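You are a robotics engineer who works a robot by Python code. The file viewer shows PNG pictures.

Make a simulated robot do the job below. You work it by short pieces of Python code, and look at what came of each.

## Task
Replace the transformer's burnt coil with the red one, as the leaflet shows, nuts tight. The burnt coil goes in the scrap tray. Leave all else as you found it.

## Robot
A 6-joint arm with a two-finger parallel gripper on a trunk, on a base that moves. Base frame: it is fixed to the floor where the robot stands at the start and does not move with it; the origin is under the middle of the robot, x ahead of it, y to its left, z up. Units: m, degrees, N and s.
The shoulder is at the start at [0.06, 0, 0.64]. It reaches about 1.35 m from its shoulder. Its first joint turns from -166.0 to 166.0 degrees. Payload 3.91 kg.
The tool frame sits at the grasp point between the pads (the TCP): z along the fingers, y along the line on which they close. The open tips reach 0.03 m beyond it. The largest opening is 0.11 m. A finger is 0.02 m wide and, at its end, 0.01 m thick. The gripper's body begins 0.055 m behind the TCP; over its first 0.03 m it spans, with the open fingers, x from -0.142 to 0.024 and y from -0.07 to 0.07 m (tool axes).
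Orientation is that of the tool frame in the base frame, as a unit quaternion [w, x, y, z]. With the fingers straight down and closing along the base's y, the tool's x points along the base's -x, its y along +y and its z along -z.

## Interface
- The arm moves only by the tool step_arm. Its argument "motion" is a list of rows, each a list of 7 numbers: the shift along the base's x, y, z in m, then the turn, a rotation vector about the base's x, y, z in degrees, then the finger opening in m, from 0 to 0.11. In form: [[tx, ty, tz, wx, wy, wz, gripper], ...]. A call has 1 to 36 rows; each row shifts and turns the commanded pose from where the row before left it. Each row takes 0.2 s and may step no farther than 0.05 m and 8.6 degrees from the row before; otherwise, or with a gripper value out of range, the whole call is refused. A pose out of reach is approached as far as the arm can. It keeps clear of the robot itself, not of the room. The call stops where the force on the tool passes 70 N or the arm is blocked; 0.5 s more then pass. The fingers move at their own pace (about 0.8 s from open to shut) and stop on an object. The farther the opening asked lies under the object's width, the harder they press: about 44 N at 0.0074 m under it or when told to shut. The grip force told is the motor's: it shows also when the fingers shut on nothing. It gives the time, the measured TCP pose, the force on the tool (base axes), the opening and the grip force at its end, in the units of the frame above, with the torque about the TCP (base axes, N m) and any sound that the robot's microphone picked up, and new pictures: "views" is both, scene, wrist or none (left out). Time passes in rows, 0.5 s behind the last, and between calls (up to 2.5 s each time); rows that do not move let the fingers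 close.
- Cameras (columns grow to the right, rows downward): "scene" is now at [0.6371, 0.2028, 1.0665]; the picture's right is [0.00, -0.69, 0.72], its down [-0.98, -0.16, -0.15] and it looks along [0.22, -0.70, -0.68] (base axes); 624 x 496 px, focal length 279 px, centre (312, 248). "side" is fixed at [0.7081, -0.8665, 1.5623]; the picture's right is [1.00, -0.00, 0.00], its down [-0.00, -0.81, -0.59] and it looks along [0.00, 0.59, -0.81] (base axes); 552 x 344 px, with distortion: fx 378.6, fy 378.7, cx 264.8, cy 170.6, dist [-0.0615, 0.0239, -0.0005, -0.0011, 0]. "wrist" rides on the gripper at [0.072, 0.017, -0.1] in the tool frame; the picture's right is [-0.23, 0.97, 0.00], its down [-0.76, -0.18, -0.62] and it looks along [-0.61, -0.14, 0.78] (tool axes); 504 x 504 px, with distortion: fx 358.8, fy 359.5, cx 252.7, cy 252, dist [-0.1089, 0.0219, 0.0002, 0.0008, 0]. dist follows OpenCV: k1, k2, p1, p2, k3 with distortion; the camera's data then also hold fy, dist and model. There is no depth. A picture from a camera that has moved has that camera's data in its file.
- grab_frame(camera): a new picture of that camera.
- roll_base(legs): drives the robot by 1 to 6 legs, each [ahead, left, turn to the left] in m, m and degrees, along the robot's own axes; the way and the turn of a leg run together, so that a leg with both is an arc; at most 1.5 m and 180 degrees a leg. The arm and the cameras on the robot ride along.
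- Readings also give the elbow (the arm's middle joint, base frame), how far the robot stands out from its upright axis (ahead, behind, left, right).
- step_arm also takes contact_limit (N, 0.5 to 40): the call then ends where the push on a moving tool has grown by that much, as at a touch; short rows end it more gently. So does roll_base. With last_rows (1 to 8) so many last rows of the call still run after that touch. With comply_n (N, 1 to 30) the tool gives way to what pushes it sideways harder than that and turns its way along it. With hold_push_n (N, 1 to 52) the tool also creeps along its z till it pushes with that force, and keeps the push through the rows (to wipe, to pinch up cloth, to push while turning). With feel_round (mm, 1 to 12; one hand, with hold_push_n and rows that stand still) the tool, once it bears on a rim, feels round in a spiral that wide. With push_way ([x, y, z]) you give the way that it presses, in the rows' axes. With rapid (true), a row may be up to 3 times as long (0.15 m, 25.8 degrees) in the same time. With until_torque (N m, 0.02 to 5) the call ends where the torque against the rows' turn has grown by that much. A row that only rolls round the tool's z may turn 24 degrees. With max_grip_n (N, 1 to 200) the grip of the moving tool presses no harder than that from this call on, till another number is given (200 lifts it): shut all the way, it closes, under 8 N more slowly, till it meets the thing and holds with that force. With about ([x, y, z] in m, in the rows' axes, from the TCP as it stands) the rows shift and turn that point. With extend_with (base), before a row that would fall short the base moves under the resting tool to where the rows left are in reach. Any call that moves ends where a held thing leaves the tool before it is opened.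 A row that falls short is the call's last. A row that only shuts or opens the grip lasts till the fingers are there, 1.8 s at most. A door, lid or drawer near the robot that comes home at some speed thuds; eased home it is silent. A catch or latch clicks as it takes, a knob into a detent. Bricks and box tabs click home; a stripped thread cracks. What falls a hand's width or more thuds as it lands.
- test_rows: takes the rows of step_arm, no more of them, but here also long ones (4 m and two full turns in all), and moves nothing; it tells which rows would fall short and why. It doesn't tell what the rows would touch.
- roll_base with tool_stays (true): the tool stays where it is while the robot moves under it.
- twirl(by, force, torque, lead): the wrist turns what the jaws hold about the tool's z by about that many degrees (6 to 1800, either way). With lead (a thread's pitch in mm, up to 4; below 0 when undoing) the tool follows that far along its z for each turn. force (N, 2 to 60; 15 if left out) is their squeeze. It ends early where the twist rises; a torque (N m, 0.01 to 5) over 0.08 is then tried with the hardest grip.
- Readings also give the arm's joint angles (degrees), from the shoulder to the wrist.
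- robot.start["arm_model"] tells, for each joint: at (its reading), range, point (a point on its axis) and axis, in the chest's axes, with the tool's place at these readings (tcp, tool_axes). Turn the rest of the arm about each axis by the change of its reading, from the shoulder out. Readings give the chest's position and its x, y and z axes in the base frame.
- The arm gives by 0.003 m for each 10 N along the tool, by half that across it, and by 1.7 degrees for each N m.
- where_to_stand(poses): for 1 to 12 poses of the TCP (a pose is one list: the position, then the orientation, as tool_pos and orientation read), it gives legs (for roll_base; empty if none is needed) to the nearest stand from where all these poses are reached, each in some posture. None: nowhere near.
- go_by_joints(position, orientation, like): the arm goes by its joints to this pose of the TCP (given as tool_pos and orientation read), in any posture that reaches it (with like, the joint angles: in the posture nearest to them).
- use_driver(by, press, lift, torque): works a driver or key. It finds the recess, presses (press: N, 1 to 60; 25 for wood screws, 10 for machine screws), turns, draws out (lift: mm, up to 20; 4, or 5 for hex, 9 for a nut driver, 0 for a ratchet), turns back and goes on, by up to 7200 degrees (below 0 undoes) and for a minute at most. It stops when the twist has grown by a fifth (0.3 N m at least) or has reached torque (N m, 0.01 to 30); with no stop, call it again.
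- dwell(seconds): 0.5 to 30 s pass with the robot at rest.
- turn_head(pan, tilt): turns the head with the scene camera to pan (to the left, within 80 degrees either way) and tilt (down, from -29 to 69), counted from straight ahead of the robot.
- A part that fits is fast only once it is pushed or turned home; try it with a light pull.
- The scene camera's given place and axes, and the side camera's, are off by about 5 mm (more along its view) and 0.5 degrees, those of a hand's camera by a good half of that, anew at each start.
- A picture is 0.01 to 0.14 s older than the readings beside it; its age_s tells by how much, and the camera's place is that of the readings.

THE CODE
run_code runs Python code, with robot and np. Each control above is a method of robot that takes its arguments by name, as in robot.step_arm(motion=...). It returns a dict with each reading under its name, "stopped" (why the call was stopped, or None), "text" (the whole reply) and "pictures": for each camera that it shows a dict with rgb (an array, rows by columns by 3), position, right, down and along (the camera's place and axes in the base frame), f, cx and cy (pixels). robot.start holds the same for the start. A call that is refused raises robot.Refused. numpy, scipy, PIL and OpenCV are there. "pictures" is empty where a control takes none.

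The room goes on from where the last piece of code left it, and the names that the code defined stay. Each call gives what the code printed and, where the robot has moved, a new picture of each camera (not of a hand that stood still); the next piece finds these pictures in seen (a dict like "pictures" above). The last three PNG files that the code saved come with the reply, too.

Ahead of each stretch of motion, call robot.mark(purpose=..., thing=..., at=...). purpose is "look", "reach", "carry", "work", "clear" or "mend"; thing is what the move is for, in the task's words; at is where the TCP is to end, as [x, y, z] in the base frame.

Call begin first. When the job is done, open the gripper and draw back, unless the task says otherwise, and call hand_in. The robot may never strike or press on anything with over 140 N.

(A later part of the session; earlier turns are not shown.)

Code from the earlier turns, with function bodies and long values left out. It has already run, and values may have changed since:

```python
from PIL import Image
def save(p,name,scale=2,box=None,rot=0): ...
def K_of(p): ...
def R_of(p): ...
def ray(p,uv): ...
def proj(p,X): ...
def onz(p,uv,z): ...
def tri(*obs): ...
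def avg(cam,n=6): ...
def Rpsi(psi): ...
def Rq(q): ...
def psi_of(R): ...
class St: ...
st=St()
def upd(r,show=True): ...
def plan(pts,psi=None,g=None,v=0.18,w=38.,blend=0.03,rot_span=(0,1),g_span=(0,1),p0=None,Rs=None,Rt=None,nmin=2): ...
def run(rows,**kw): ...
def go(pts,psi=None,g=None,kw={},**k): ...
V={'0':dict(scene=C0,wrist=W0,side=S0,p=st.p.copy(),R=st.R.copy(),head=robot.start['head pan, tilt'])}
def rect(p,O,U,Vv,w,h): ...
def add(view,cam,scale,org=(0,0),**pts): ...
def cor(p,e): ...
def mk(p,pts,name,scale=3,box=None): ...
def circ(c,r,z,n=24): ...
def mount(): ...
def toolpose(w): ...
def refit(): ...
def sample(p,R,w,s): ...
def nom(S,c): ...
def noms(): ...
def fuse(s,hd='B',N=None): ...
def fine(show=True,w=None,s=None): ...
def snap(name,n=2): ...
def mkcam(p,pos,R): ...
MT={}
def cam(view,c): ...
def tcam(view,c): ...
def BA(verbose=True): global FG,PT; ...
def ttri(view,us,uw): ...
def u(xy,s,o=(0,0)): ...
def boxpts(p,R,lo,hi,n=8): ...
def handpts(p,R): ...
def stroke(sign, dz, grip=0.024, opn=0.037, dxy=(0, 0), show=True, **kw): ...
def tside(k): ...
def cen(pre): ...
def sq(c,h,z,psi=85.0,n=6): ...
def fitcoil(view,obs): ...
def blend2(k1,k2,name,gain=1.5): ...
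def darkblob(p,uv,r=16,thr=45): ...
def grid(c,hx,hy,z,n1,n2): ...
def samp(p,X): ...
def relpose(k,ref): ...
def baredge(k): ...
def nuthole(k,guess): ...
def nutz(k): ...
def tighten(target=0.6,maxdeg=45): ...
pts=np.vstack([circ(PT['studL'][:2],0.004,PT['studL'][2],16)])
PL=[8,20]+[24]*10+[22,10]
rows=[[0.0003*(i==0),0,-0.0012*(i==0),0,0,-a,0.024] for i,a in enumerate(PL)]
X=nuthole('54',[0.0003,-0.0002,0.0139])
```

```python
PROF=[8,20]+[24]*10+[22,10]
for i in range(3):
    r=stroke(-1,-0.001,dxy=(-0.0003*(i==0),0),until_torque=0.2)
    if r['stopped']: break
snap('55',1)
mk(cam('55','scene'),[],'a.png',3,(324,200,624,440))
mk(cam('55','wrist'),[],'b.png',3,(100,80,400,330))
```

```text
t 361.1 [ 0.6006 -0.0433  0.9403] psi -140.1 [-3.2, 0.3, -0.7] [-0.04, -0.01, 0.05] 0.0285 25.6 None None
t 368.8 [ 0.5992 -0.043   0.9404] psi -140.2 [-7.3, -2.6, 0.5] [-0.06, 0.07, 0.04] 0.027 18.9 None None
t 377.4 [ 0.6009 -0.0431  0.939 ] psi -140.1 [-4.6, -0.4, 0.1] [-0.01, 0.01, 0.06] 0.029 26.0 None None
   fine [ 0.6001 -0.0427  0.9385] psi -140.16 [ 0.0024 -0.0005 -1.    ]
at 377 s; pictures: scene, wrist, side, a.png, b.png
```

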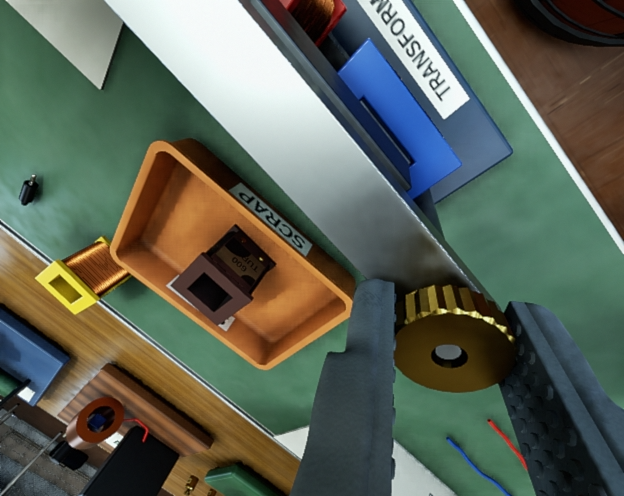

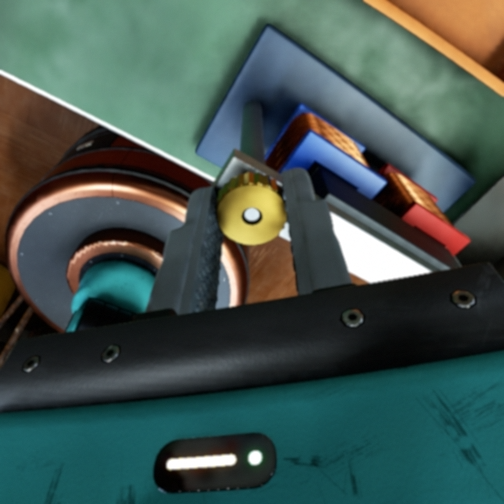

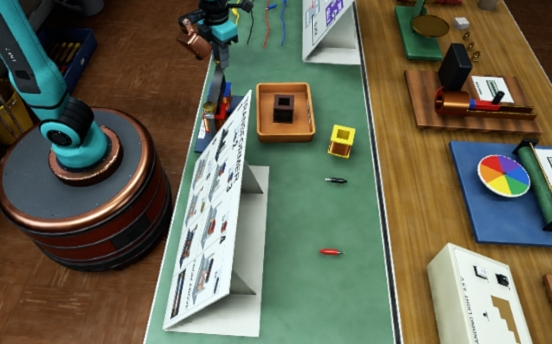

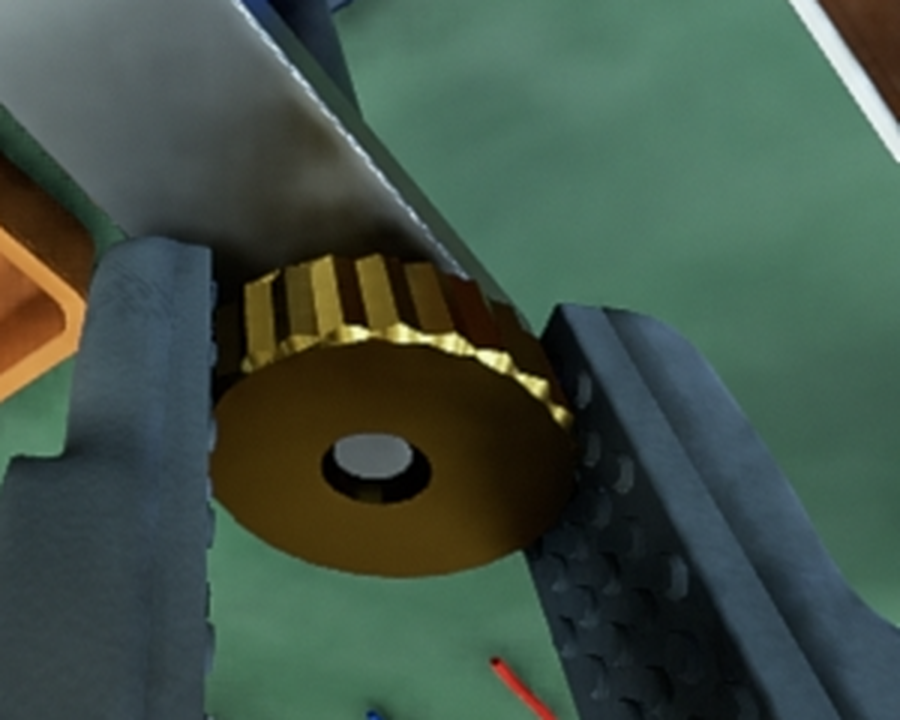

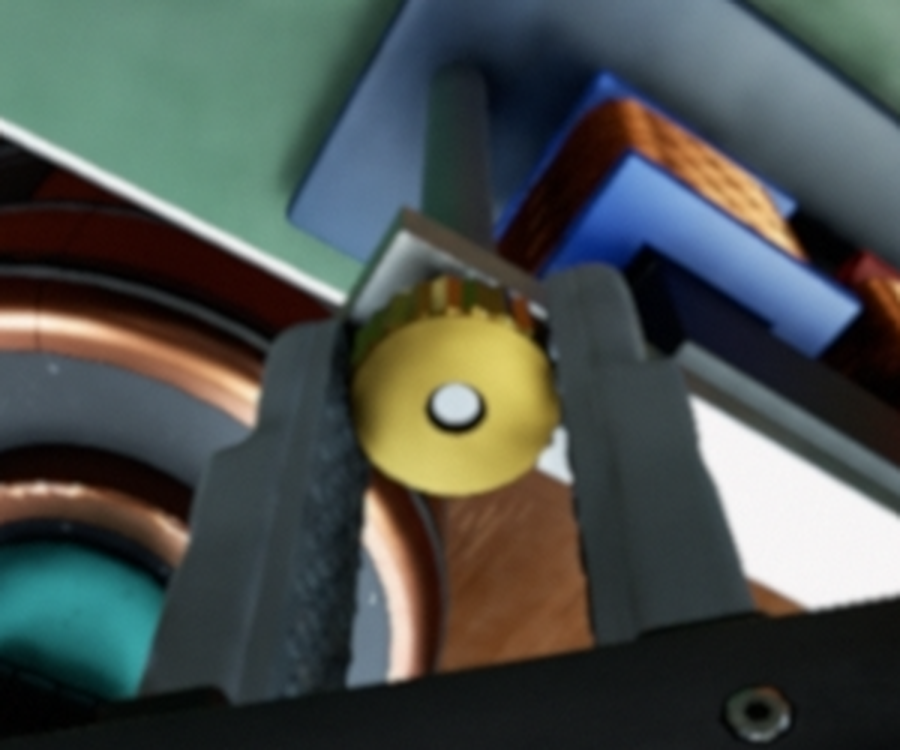

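```python
opn=0.037
r=robot.step_arm(motion=[[0,0,0,0,0,0,opn]]+[[0,0,0,0,0,a,opn] for a in PROF]); st.g=opn
if not r['stopped']:
    prof=[8,20]+[24]*5+[20,14,8]+[4.0]*25
    r=run([[0,0,0,0,0,0,0.018]]+[[0,0,0,0,0,-a,0.018] for a in prof],until_torque=0.4)
else: upd(r)
snap('56',1)
mk(cam('56','scene'),[],'a.png',3,(324,200,624,440))
mk(cam('56','wrist'),[],'b.png',3,(100,80,400,330))
print(r['text'])
```

```text
t 390.0 pos [ 0.6003 -0.0427  0.9386] psi -129.43 z [ 0.0001  0.0045 -1.    ] F [-4.3, 0.1, 0.5] M [0.01, 0.05, 0.37] gap 0.027 gf 40.3 stopped None
    {"joints allow a turn about the tool's z of": [40.0, -290.0]}
   fine [ 0.6005 -0.0425  0.9388] psi -129.49 [ 0.0006  0.0041 -1.    ]
time_s: 390.0
tool_pos: [0.6003, -0.0427, 0.9386]
orientation: [-0.002, 0.904, 0.427, 0.001]
ft_force: [-4.3, 0.1, 0.5]
moment: [0.01, 0.05, 0.37]
finger_gap: 0.027
finger_force: 40.3
joint angles: [4.5, -4.7, 0.0, 108.8, 0.2, 75.7, 124.9]
elbow: [0.0584, -0.0014, 1.2333]
joints allow a turn about the tool's z of: [40.0, -290.0]
robot x, y, heading: [0.0008, -0.0036, -0.1]
stands out: [0.687, 0.305, 0.305, 0.305]
chest position: [0.0616, -0.0001, 0.6388]
chest axes: [[1.0, 0.0, -0.0024], [0.0, 1.0, 0.0001], [0.0024, -0.0001, 1.0]]
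head pan, tilt: [14.8, 30.7]
at 390 s; pictures: scene, wrist, side, a.png, b.png
```

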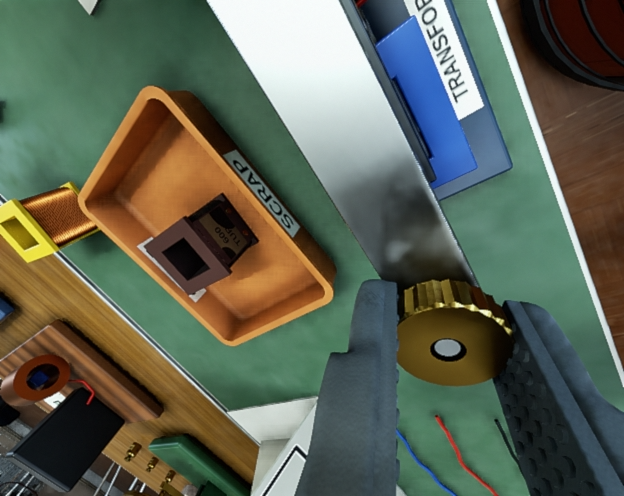

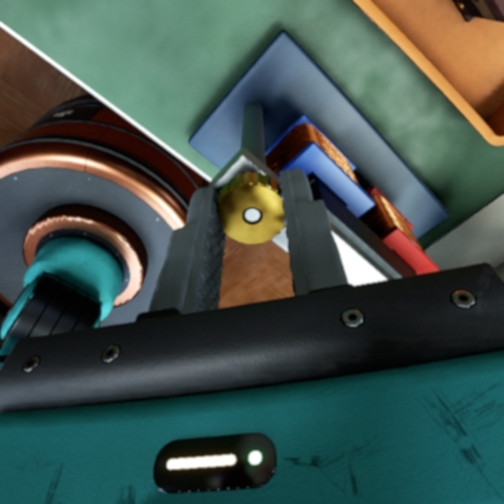

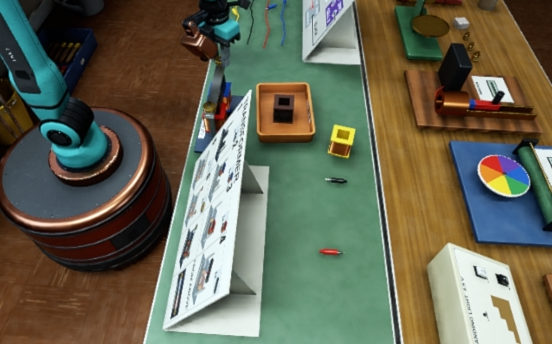

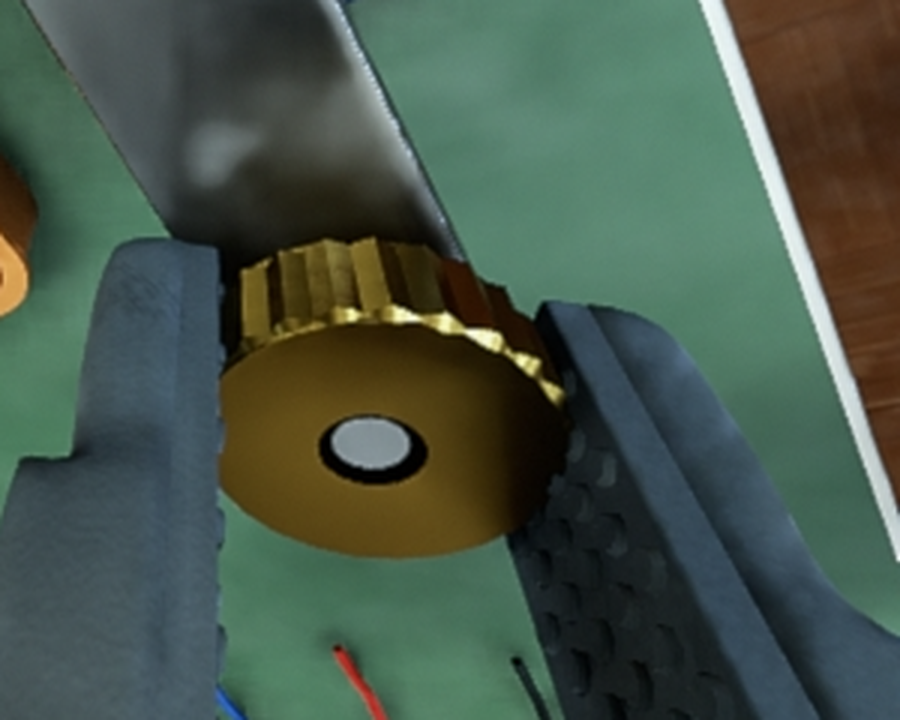

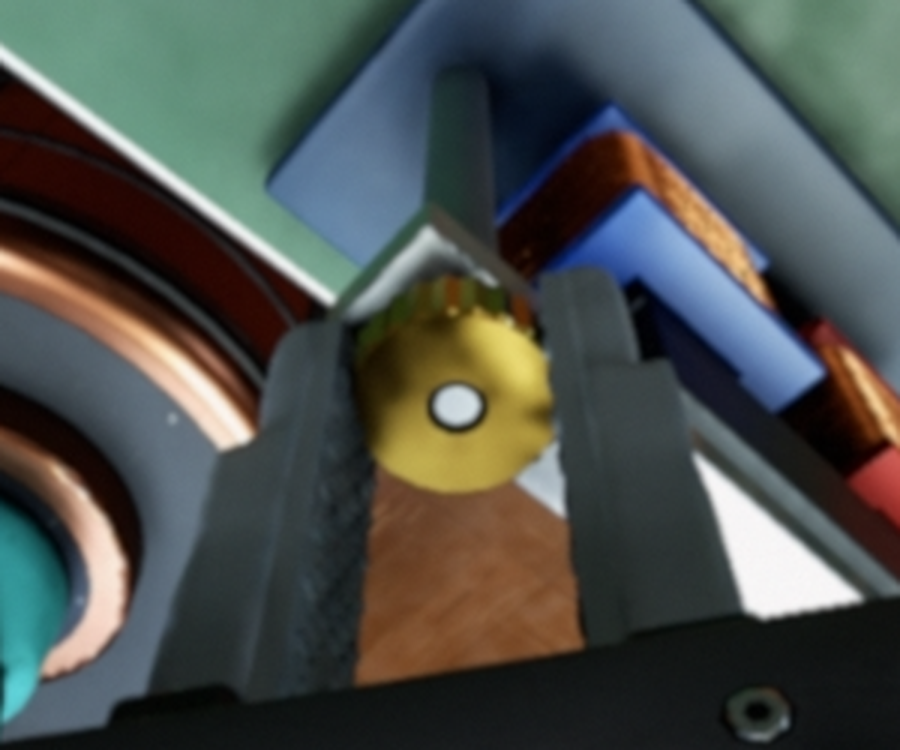

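```python
m=0.37; tot=0
while m<0.62 and tot<30:
    d=float(np.clip((0.66-m)/0.025,2,10)); n=int(np.ceil(d/2))
    r=robot.step_arm(motion=[[0,0,0,0,0,-d/n,0.018]]*n); upd(r,False); tot+=d; m=r['moment'][2]
    print(round(tot,1),'psi %.2f'%psi_of(st.R),r['ft_force'],r['moment'],r['finger_gap'],r['finger_force'],r['stopped'],[l for l in r['text'].split('\n') if 'sound' in l or 'heard' in l])
    if r['stopped']: break
snap('57',1)
mk(cam('57','scene'),[],'a.png',3,(324,200,624,440))
mk(cam('57','wrist'),np.array([PT[k] for k in ('PFL','PNL','BarFL','BarNL','BTFL','BTFR','studL')]),'b.png',3)
```

```text
10.0 psi -138.89 [2.0, -0.3, 0.1] [0.09, -0.05, 0.51] 0.0271 40.7 None []
16.0 psi -144.72 [-1.6, 3.7, -0.5] [0.07, -0.06, 0.7] 0.0271 41.2 None []
   fine [ 0.6007 -0.0425  0.9391] psi -144.70 [ 0.0026  0.0033 -1.    ]
at 393 s; pictures: scene, wrist, side, a.png, b.png
```

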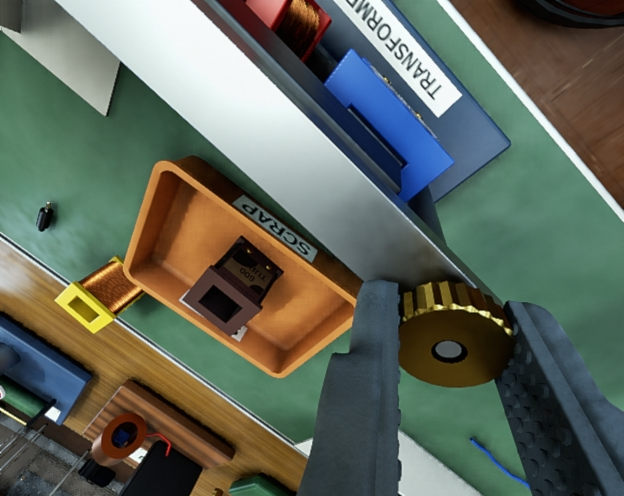

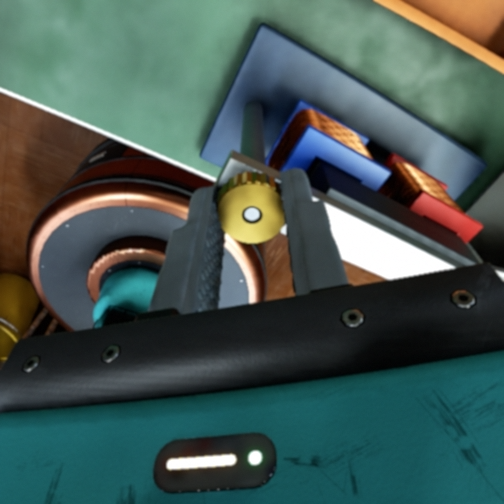

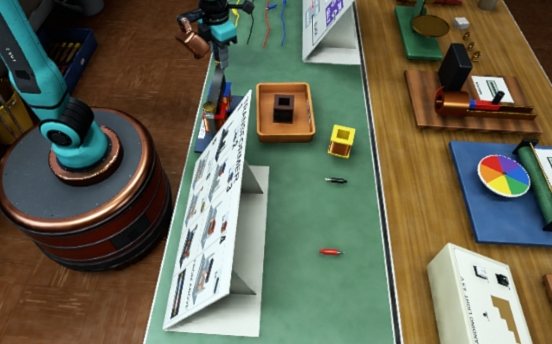

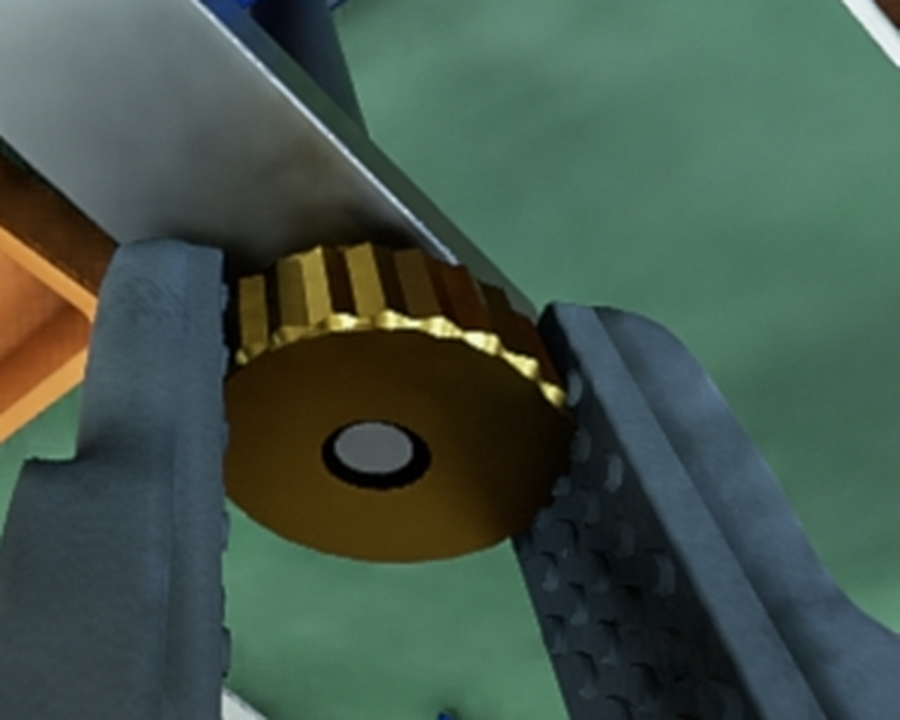

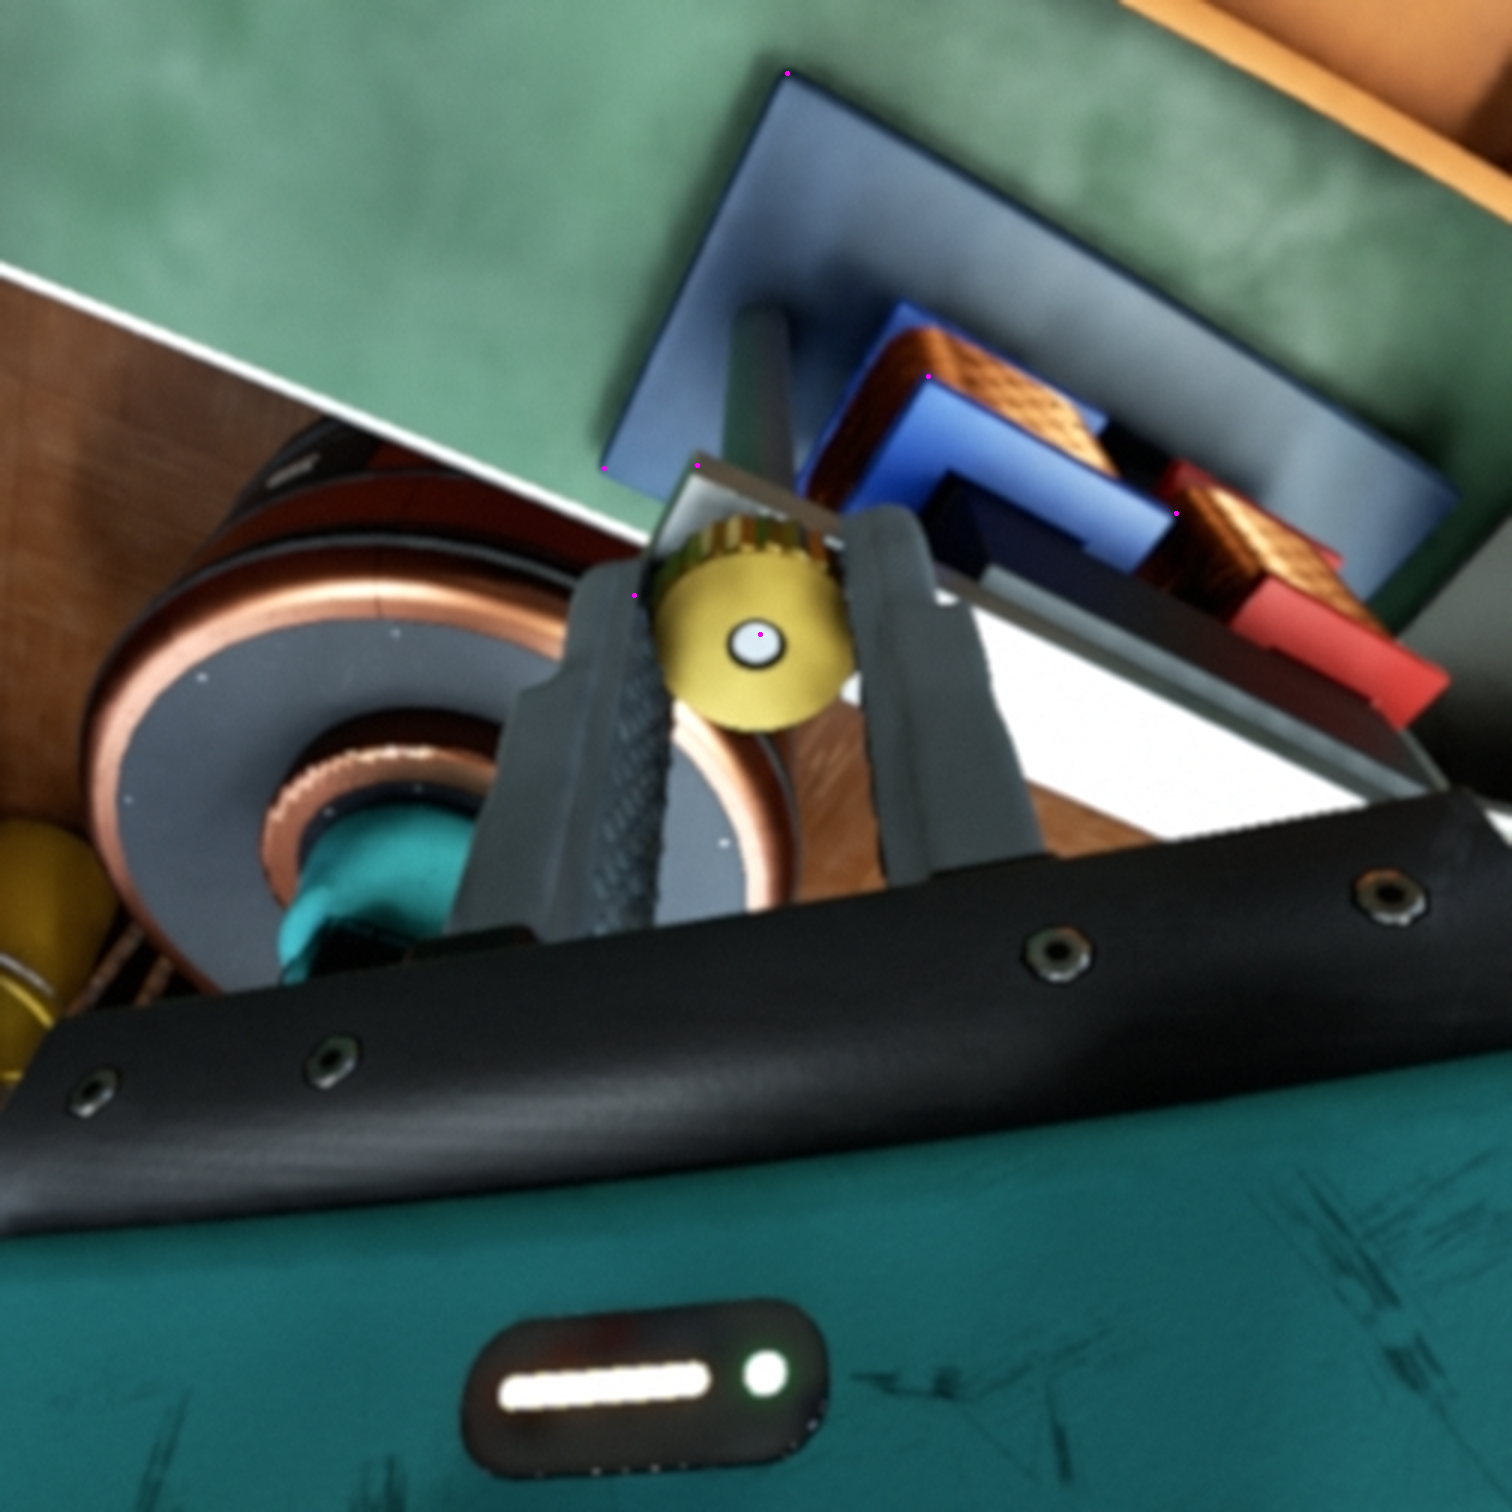

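```python
keys=('studL','studR','PNL','PNR','PFL','KTNR','BTNL')
for p,ps in [([0.48,-0.045,1.03],-144.7),([0.48,-0.09,1.03],-144.7),([0.48,-0.06,1.03],-165)]:
    R=Rpsi(ps); m=MT['B']
    c=mkcam(V['57']['scene'],np.array(p)+R@m[0],R@m[1])
    print(p,ps,{k:np.round(proj(c,PT[k])[0]).tolist() for k in keys})
    m=MT['wrist']; c=mkcam(V['57']['wrist'],np.array(p)+R@m[0],R@m[1])
print(robot.test_rows(motion=[[0,0,0.05,0,0,0,0.06],[-0.12,-0.02,0.04,0,0,0,0.06]])['text'])
```

```text
[0.48, -0.045, 1.03] -144.7 {'studL': [303.0, 323.0], 'studR': [106.0, 159.0], 'PNL': [383.0, 218.0], 'PNR': [231.0, 71.0], 'PFL': [321.0, 270.0], 'KTNR': [202.0, 133.0], 'BTNL': [325.0, 246.0]}
[0.48, -0.09, 1.03] -144.7 {'studL': [348.0, 356.0], 'studR': [164.0, 202.0], 'PNL': [413.0, 243.0], 'PNR': [268.0, 101.0], 'PFL': [348.0, 290.0], 'KTNR': [248.0, 169.0], 'BTNL': [364.0, 277.0]}
[0.48, -0.06, 1.03] -165 {'studL': [371.0, 357.0], 'studR': [165.0, 259.0], 'PNL': [420.0, 227.0], 'PNR': [242.0, 147.0], 'PFL': [376.0, 293.0], 'KTNR': [233.0, 209.0], 'BTNL': [370.0, 274.0]}
every row is in reach
at 393 s; pictures: scene, wrist, side
```

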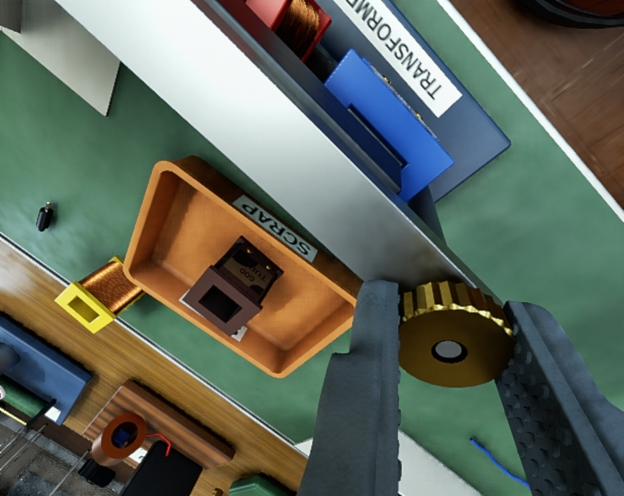

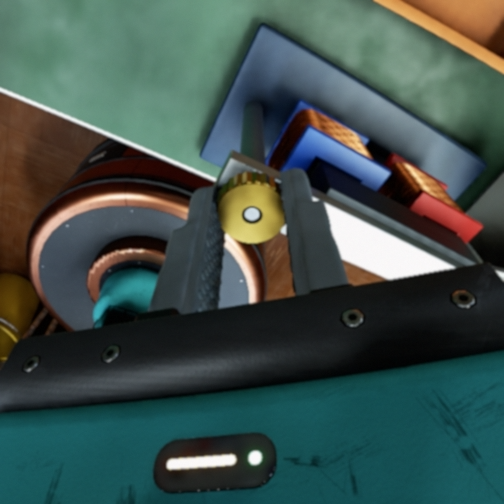

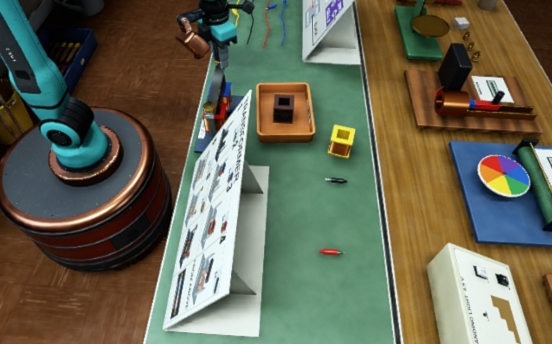

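```python
robot.mark(purpose="clear", thing="left nut", at=[0.47,-0.045,1.03])
rows=[[0,0,0,0,0,0,0.045]]; st.g=0.045
rows+=plan([[st.p[0],st.p[1],1.0],[0.47,-0.045,1.03]],g=0.07,blend=0.035)
r=run(rows)
snap('58',3)
c=cam('58','scene')
im=Image.fromarray(np.clip(c['rgb'],0,255).astype(np.uint8)).resize((624*3,496*3),Image.LANCZOS).rotate(-140,resample=Image.BICUBIC,center=(250*3,220*3)).crop((150,50,1350,1150)); im.save('a.png')
mk(c,np.array([PT[k] for k in ('studL','studR','PNL','PNR','BTNL','BTNR','BarNL','YNL','YNR','leafBL')]),'b.png',3,(40,20,480,400))
print(list(V.keys())[:3])
s0=robot.start['pictures']['side']['rgb']; s1=V['58']['side']['rgb']
Image.fromarray(np.vstack([np.clip(s0,0,255).astype(np.uint8),np.clip(s1,0,255).astype(np.uint8)])).resize((1104,1376),Image.LANCZOS).save('c.png')
```

```text
t 395.5 pos [ 0.4708 -0.0447  1.0297] psi -146.03 z [ 0.0013  0.0025 -1.    ] F [-0.3, 0.3, -0.4] M [-0.02, 0.0, -0.01] gap 0.069 gf 0.1 stopped None
    {"joints allow a turn about the tool's z of": [30.0, -310.0]}
   fine [ 0.4704 -0.045   1.0297] psi -146.03 [ 0.0017  0.0032 -1.    ]
['0', '1', '2']
at 395 s; pictures: scene, wrist, side, a.png, b.png, c.png
```

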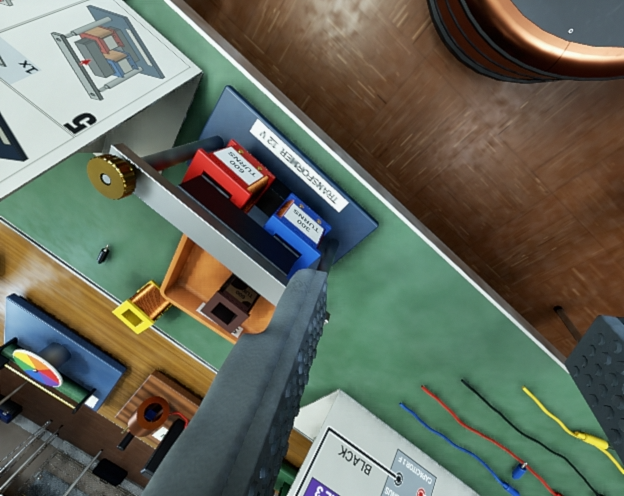

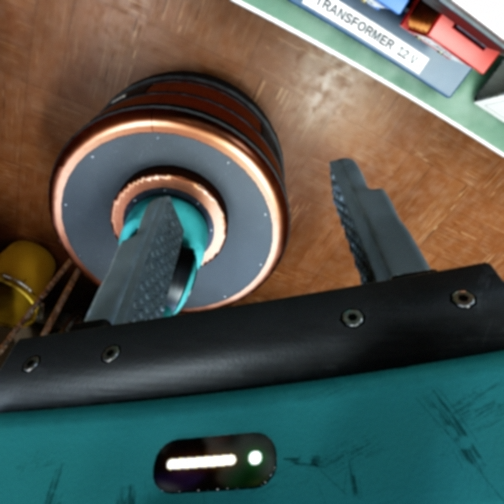

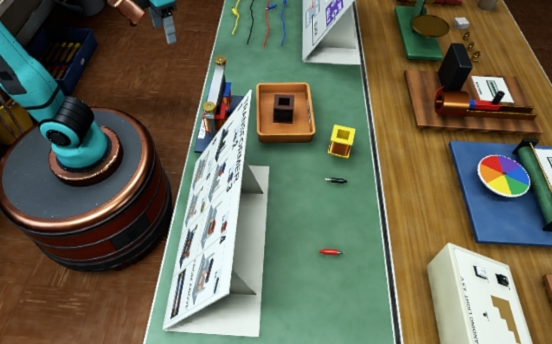

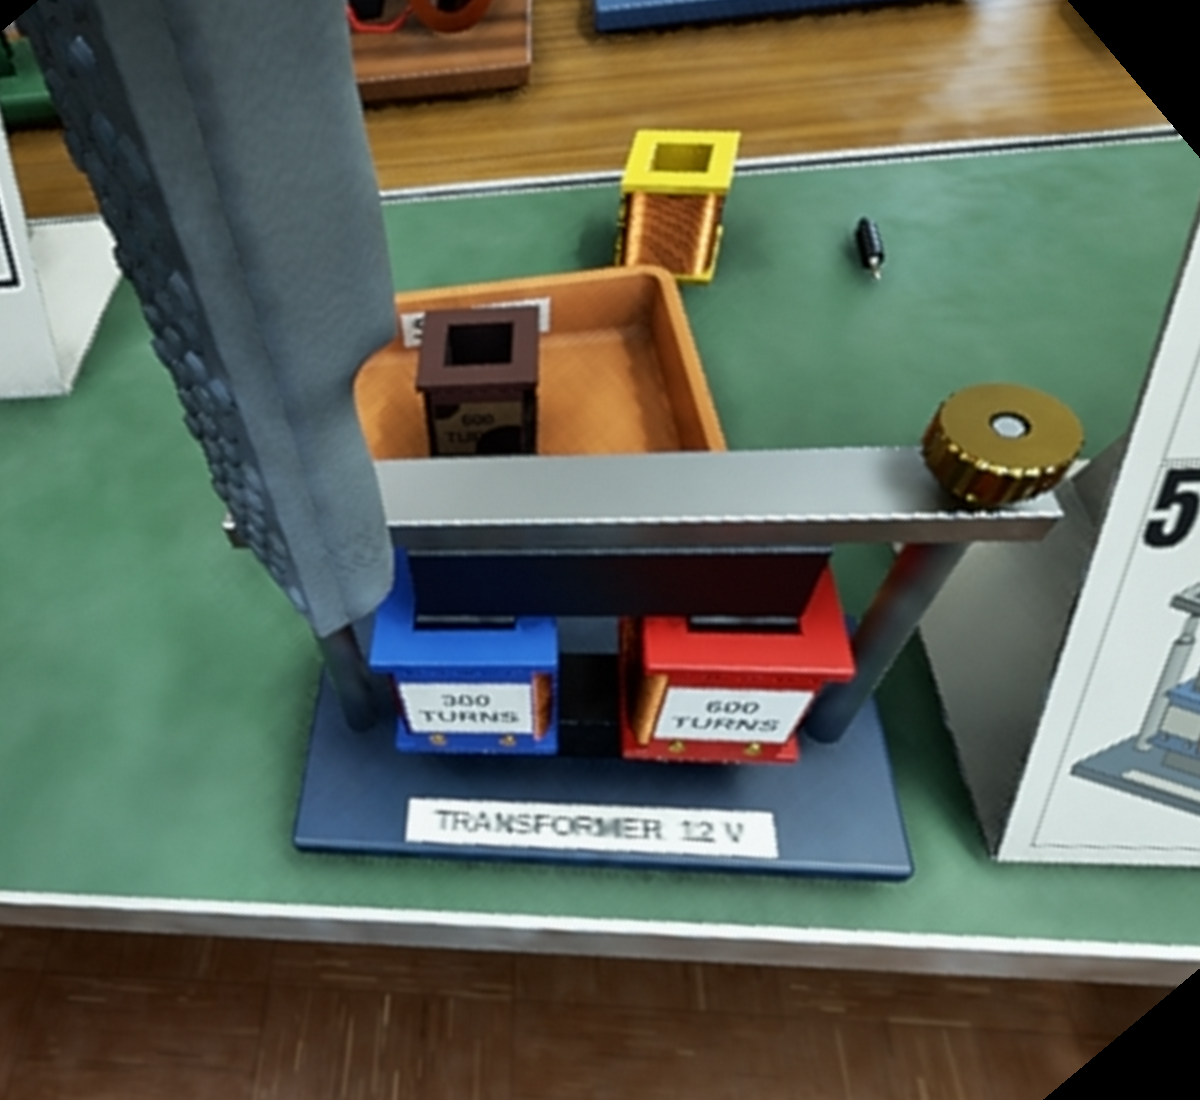

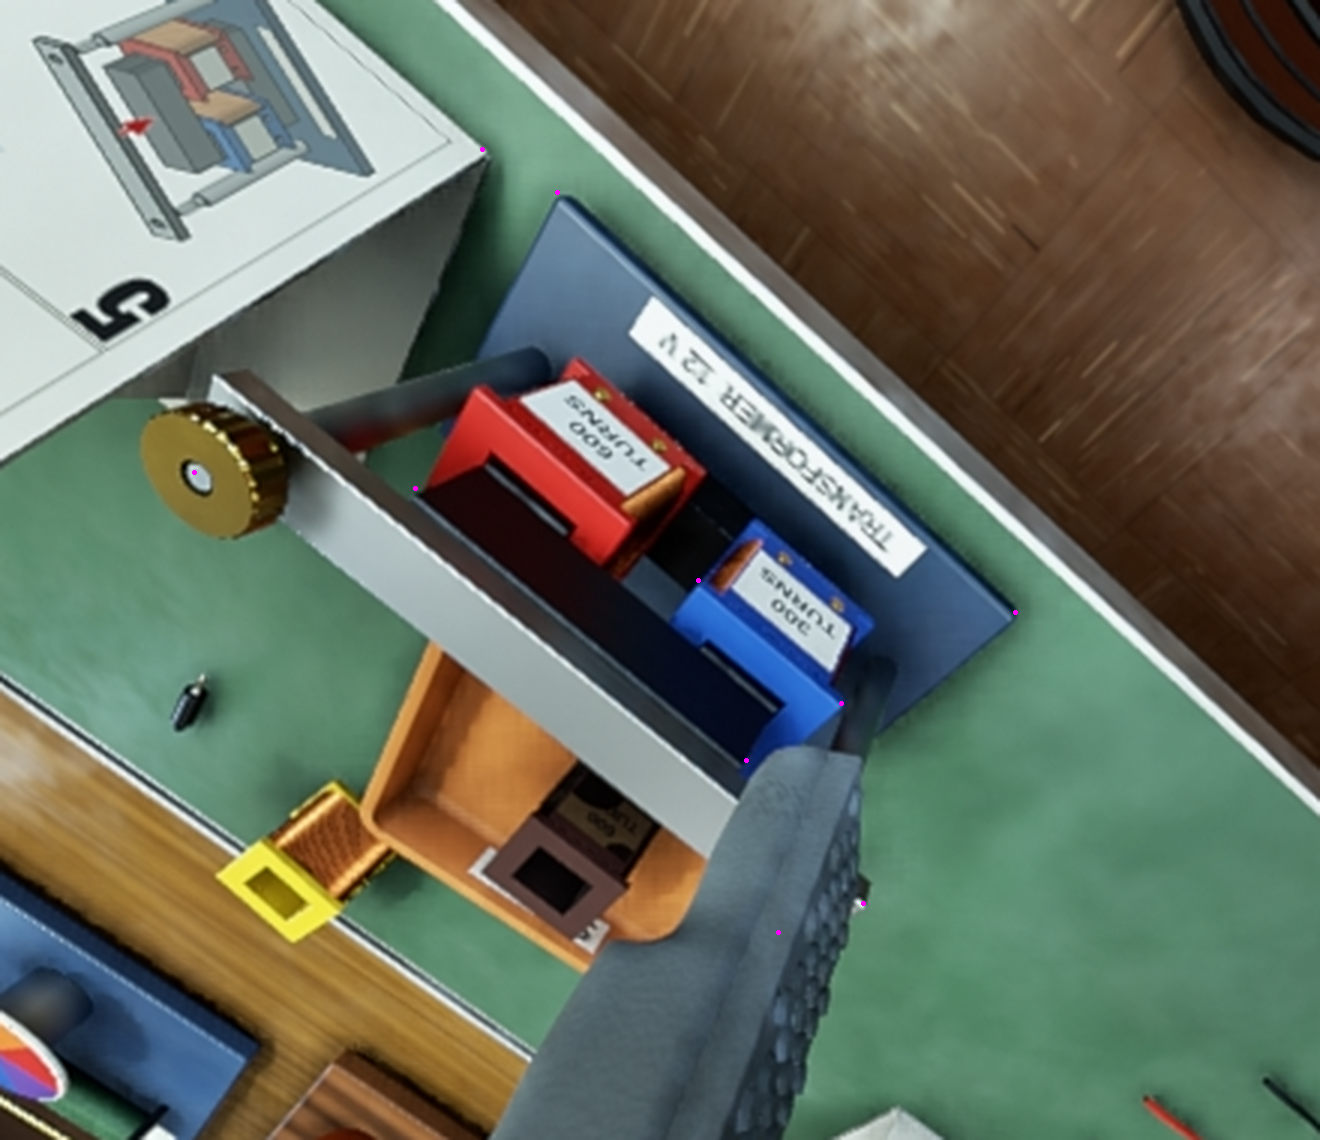

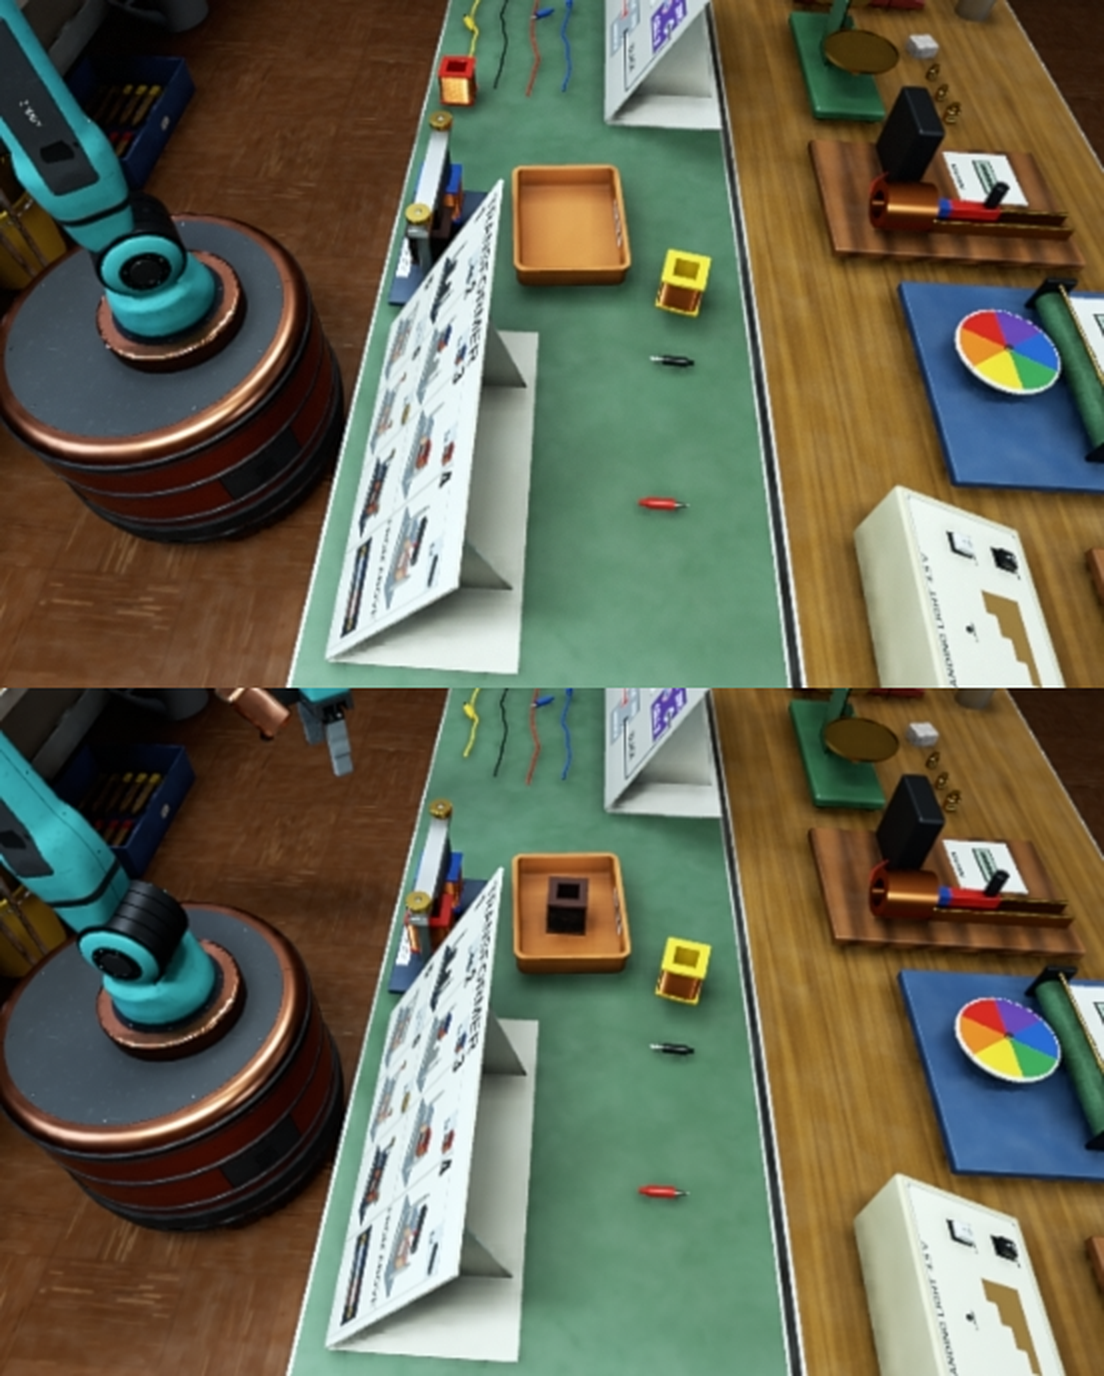

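Request:
hand_in()

```text
Handed in.
```

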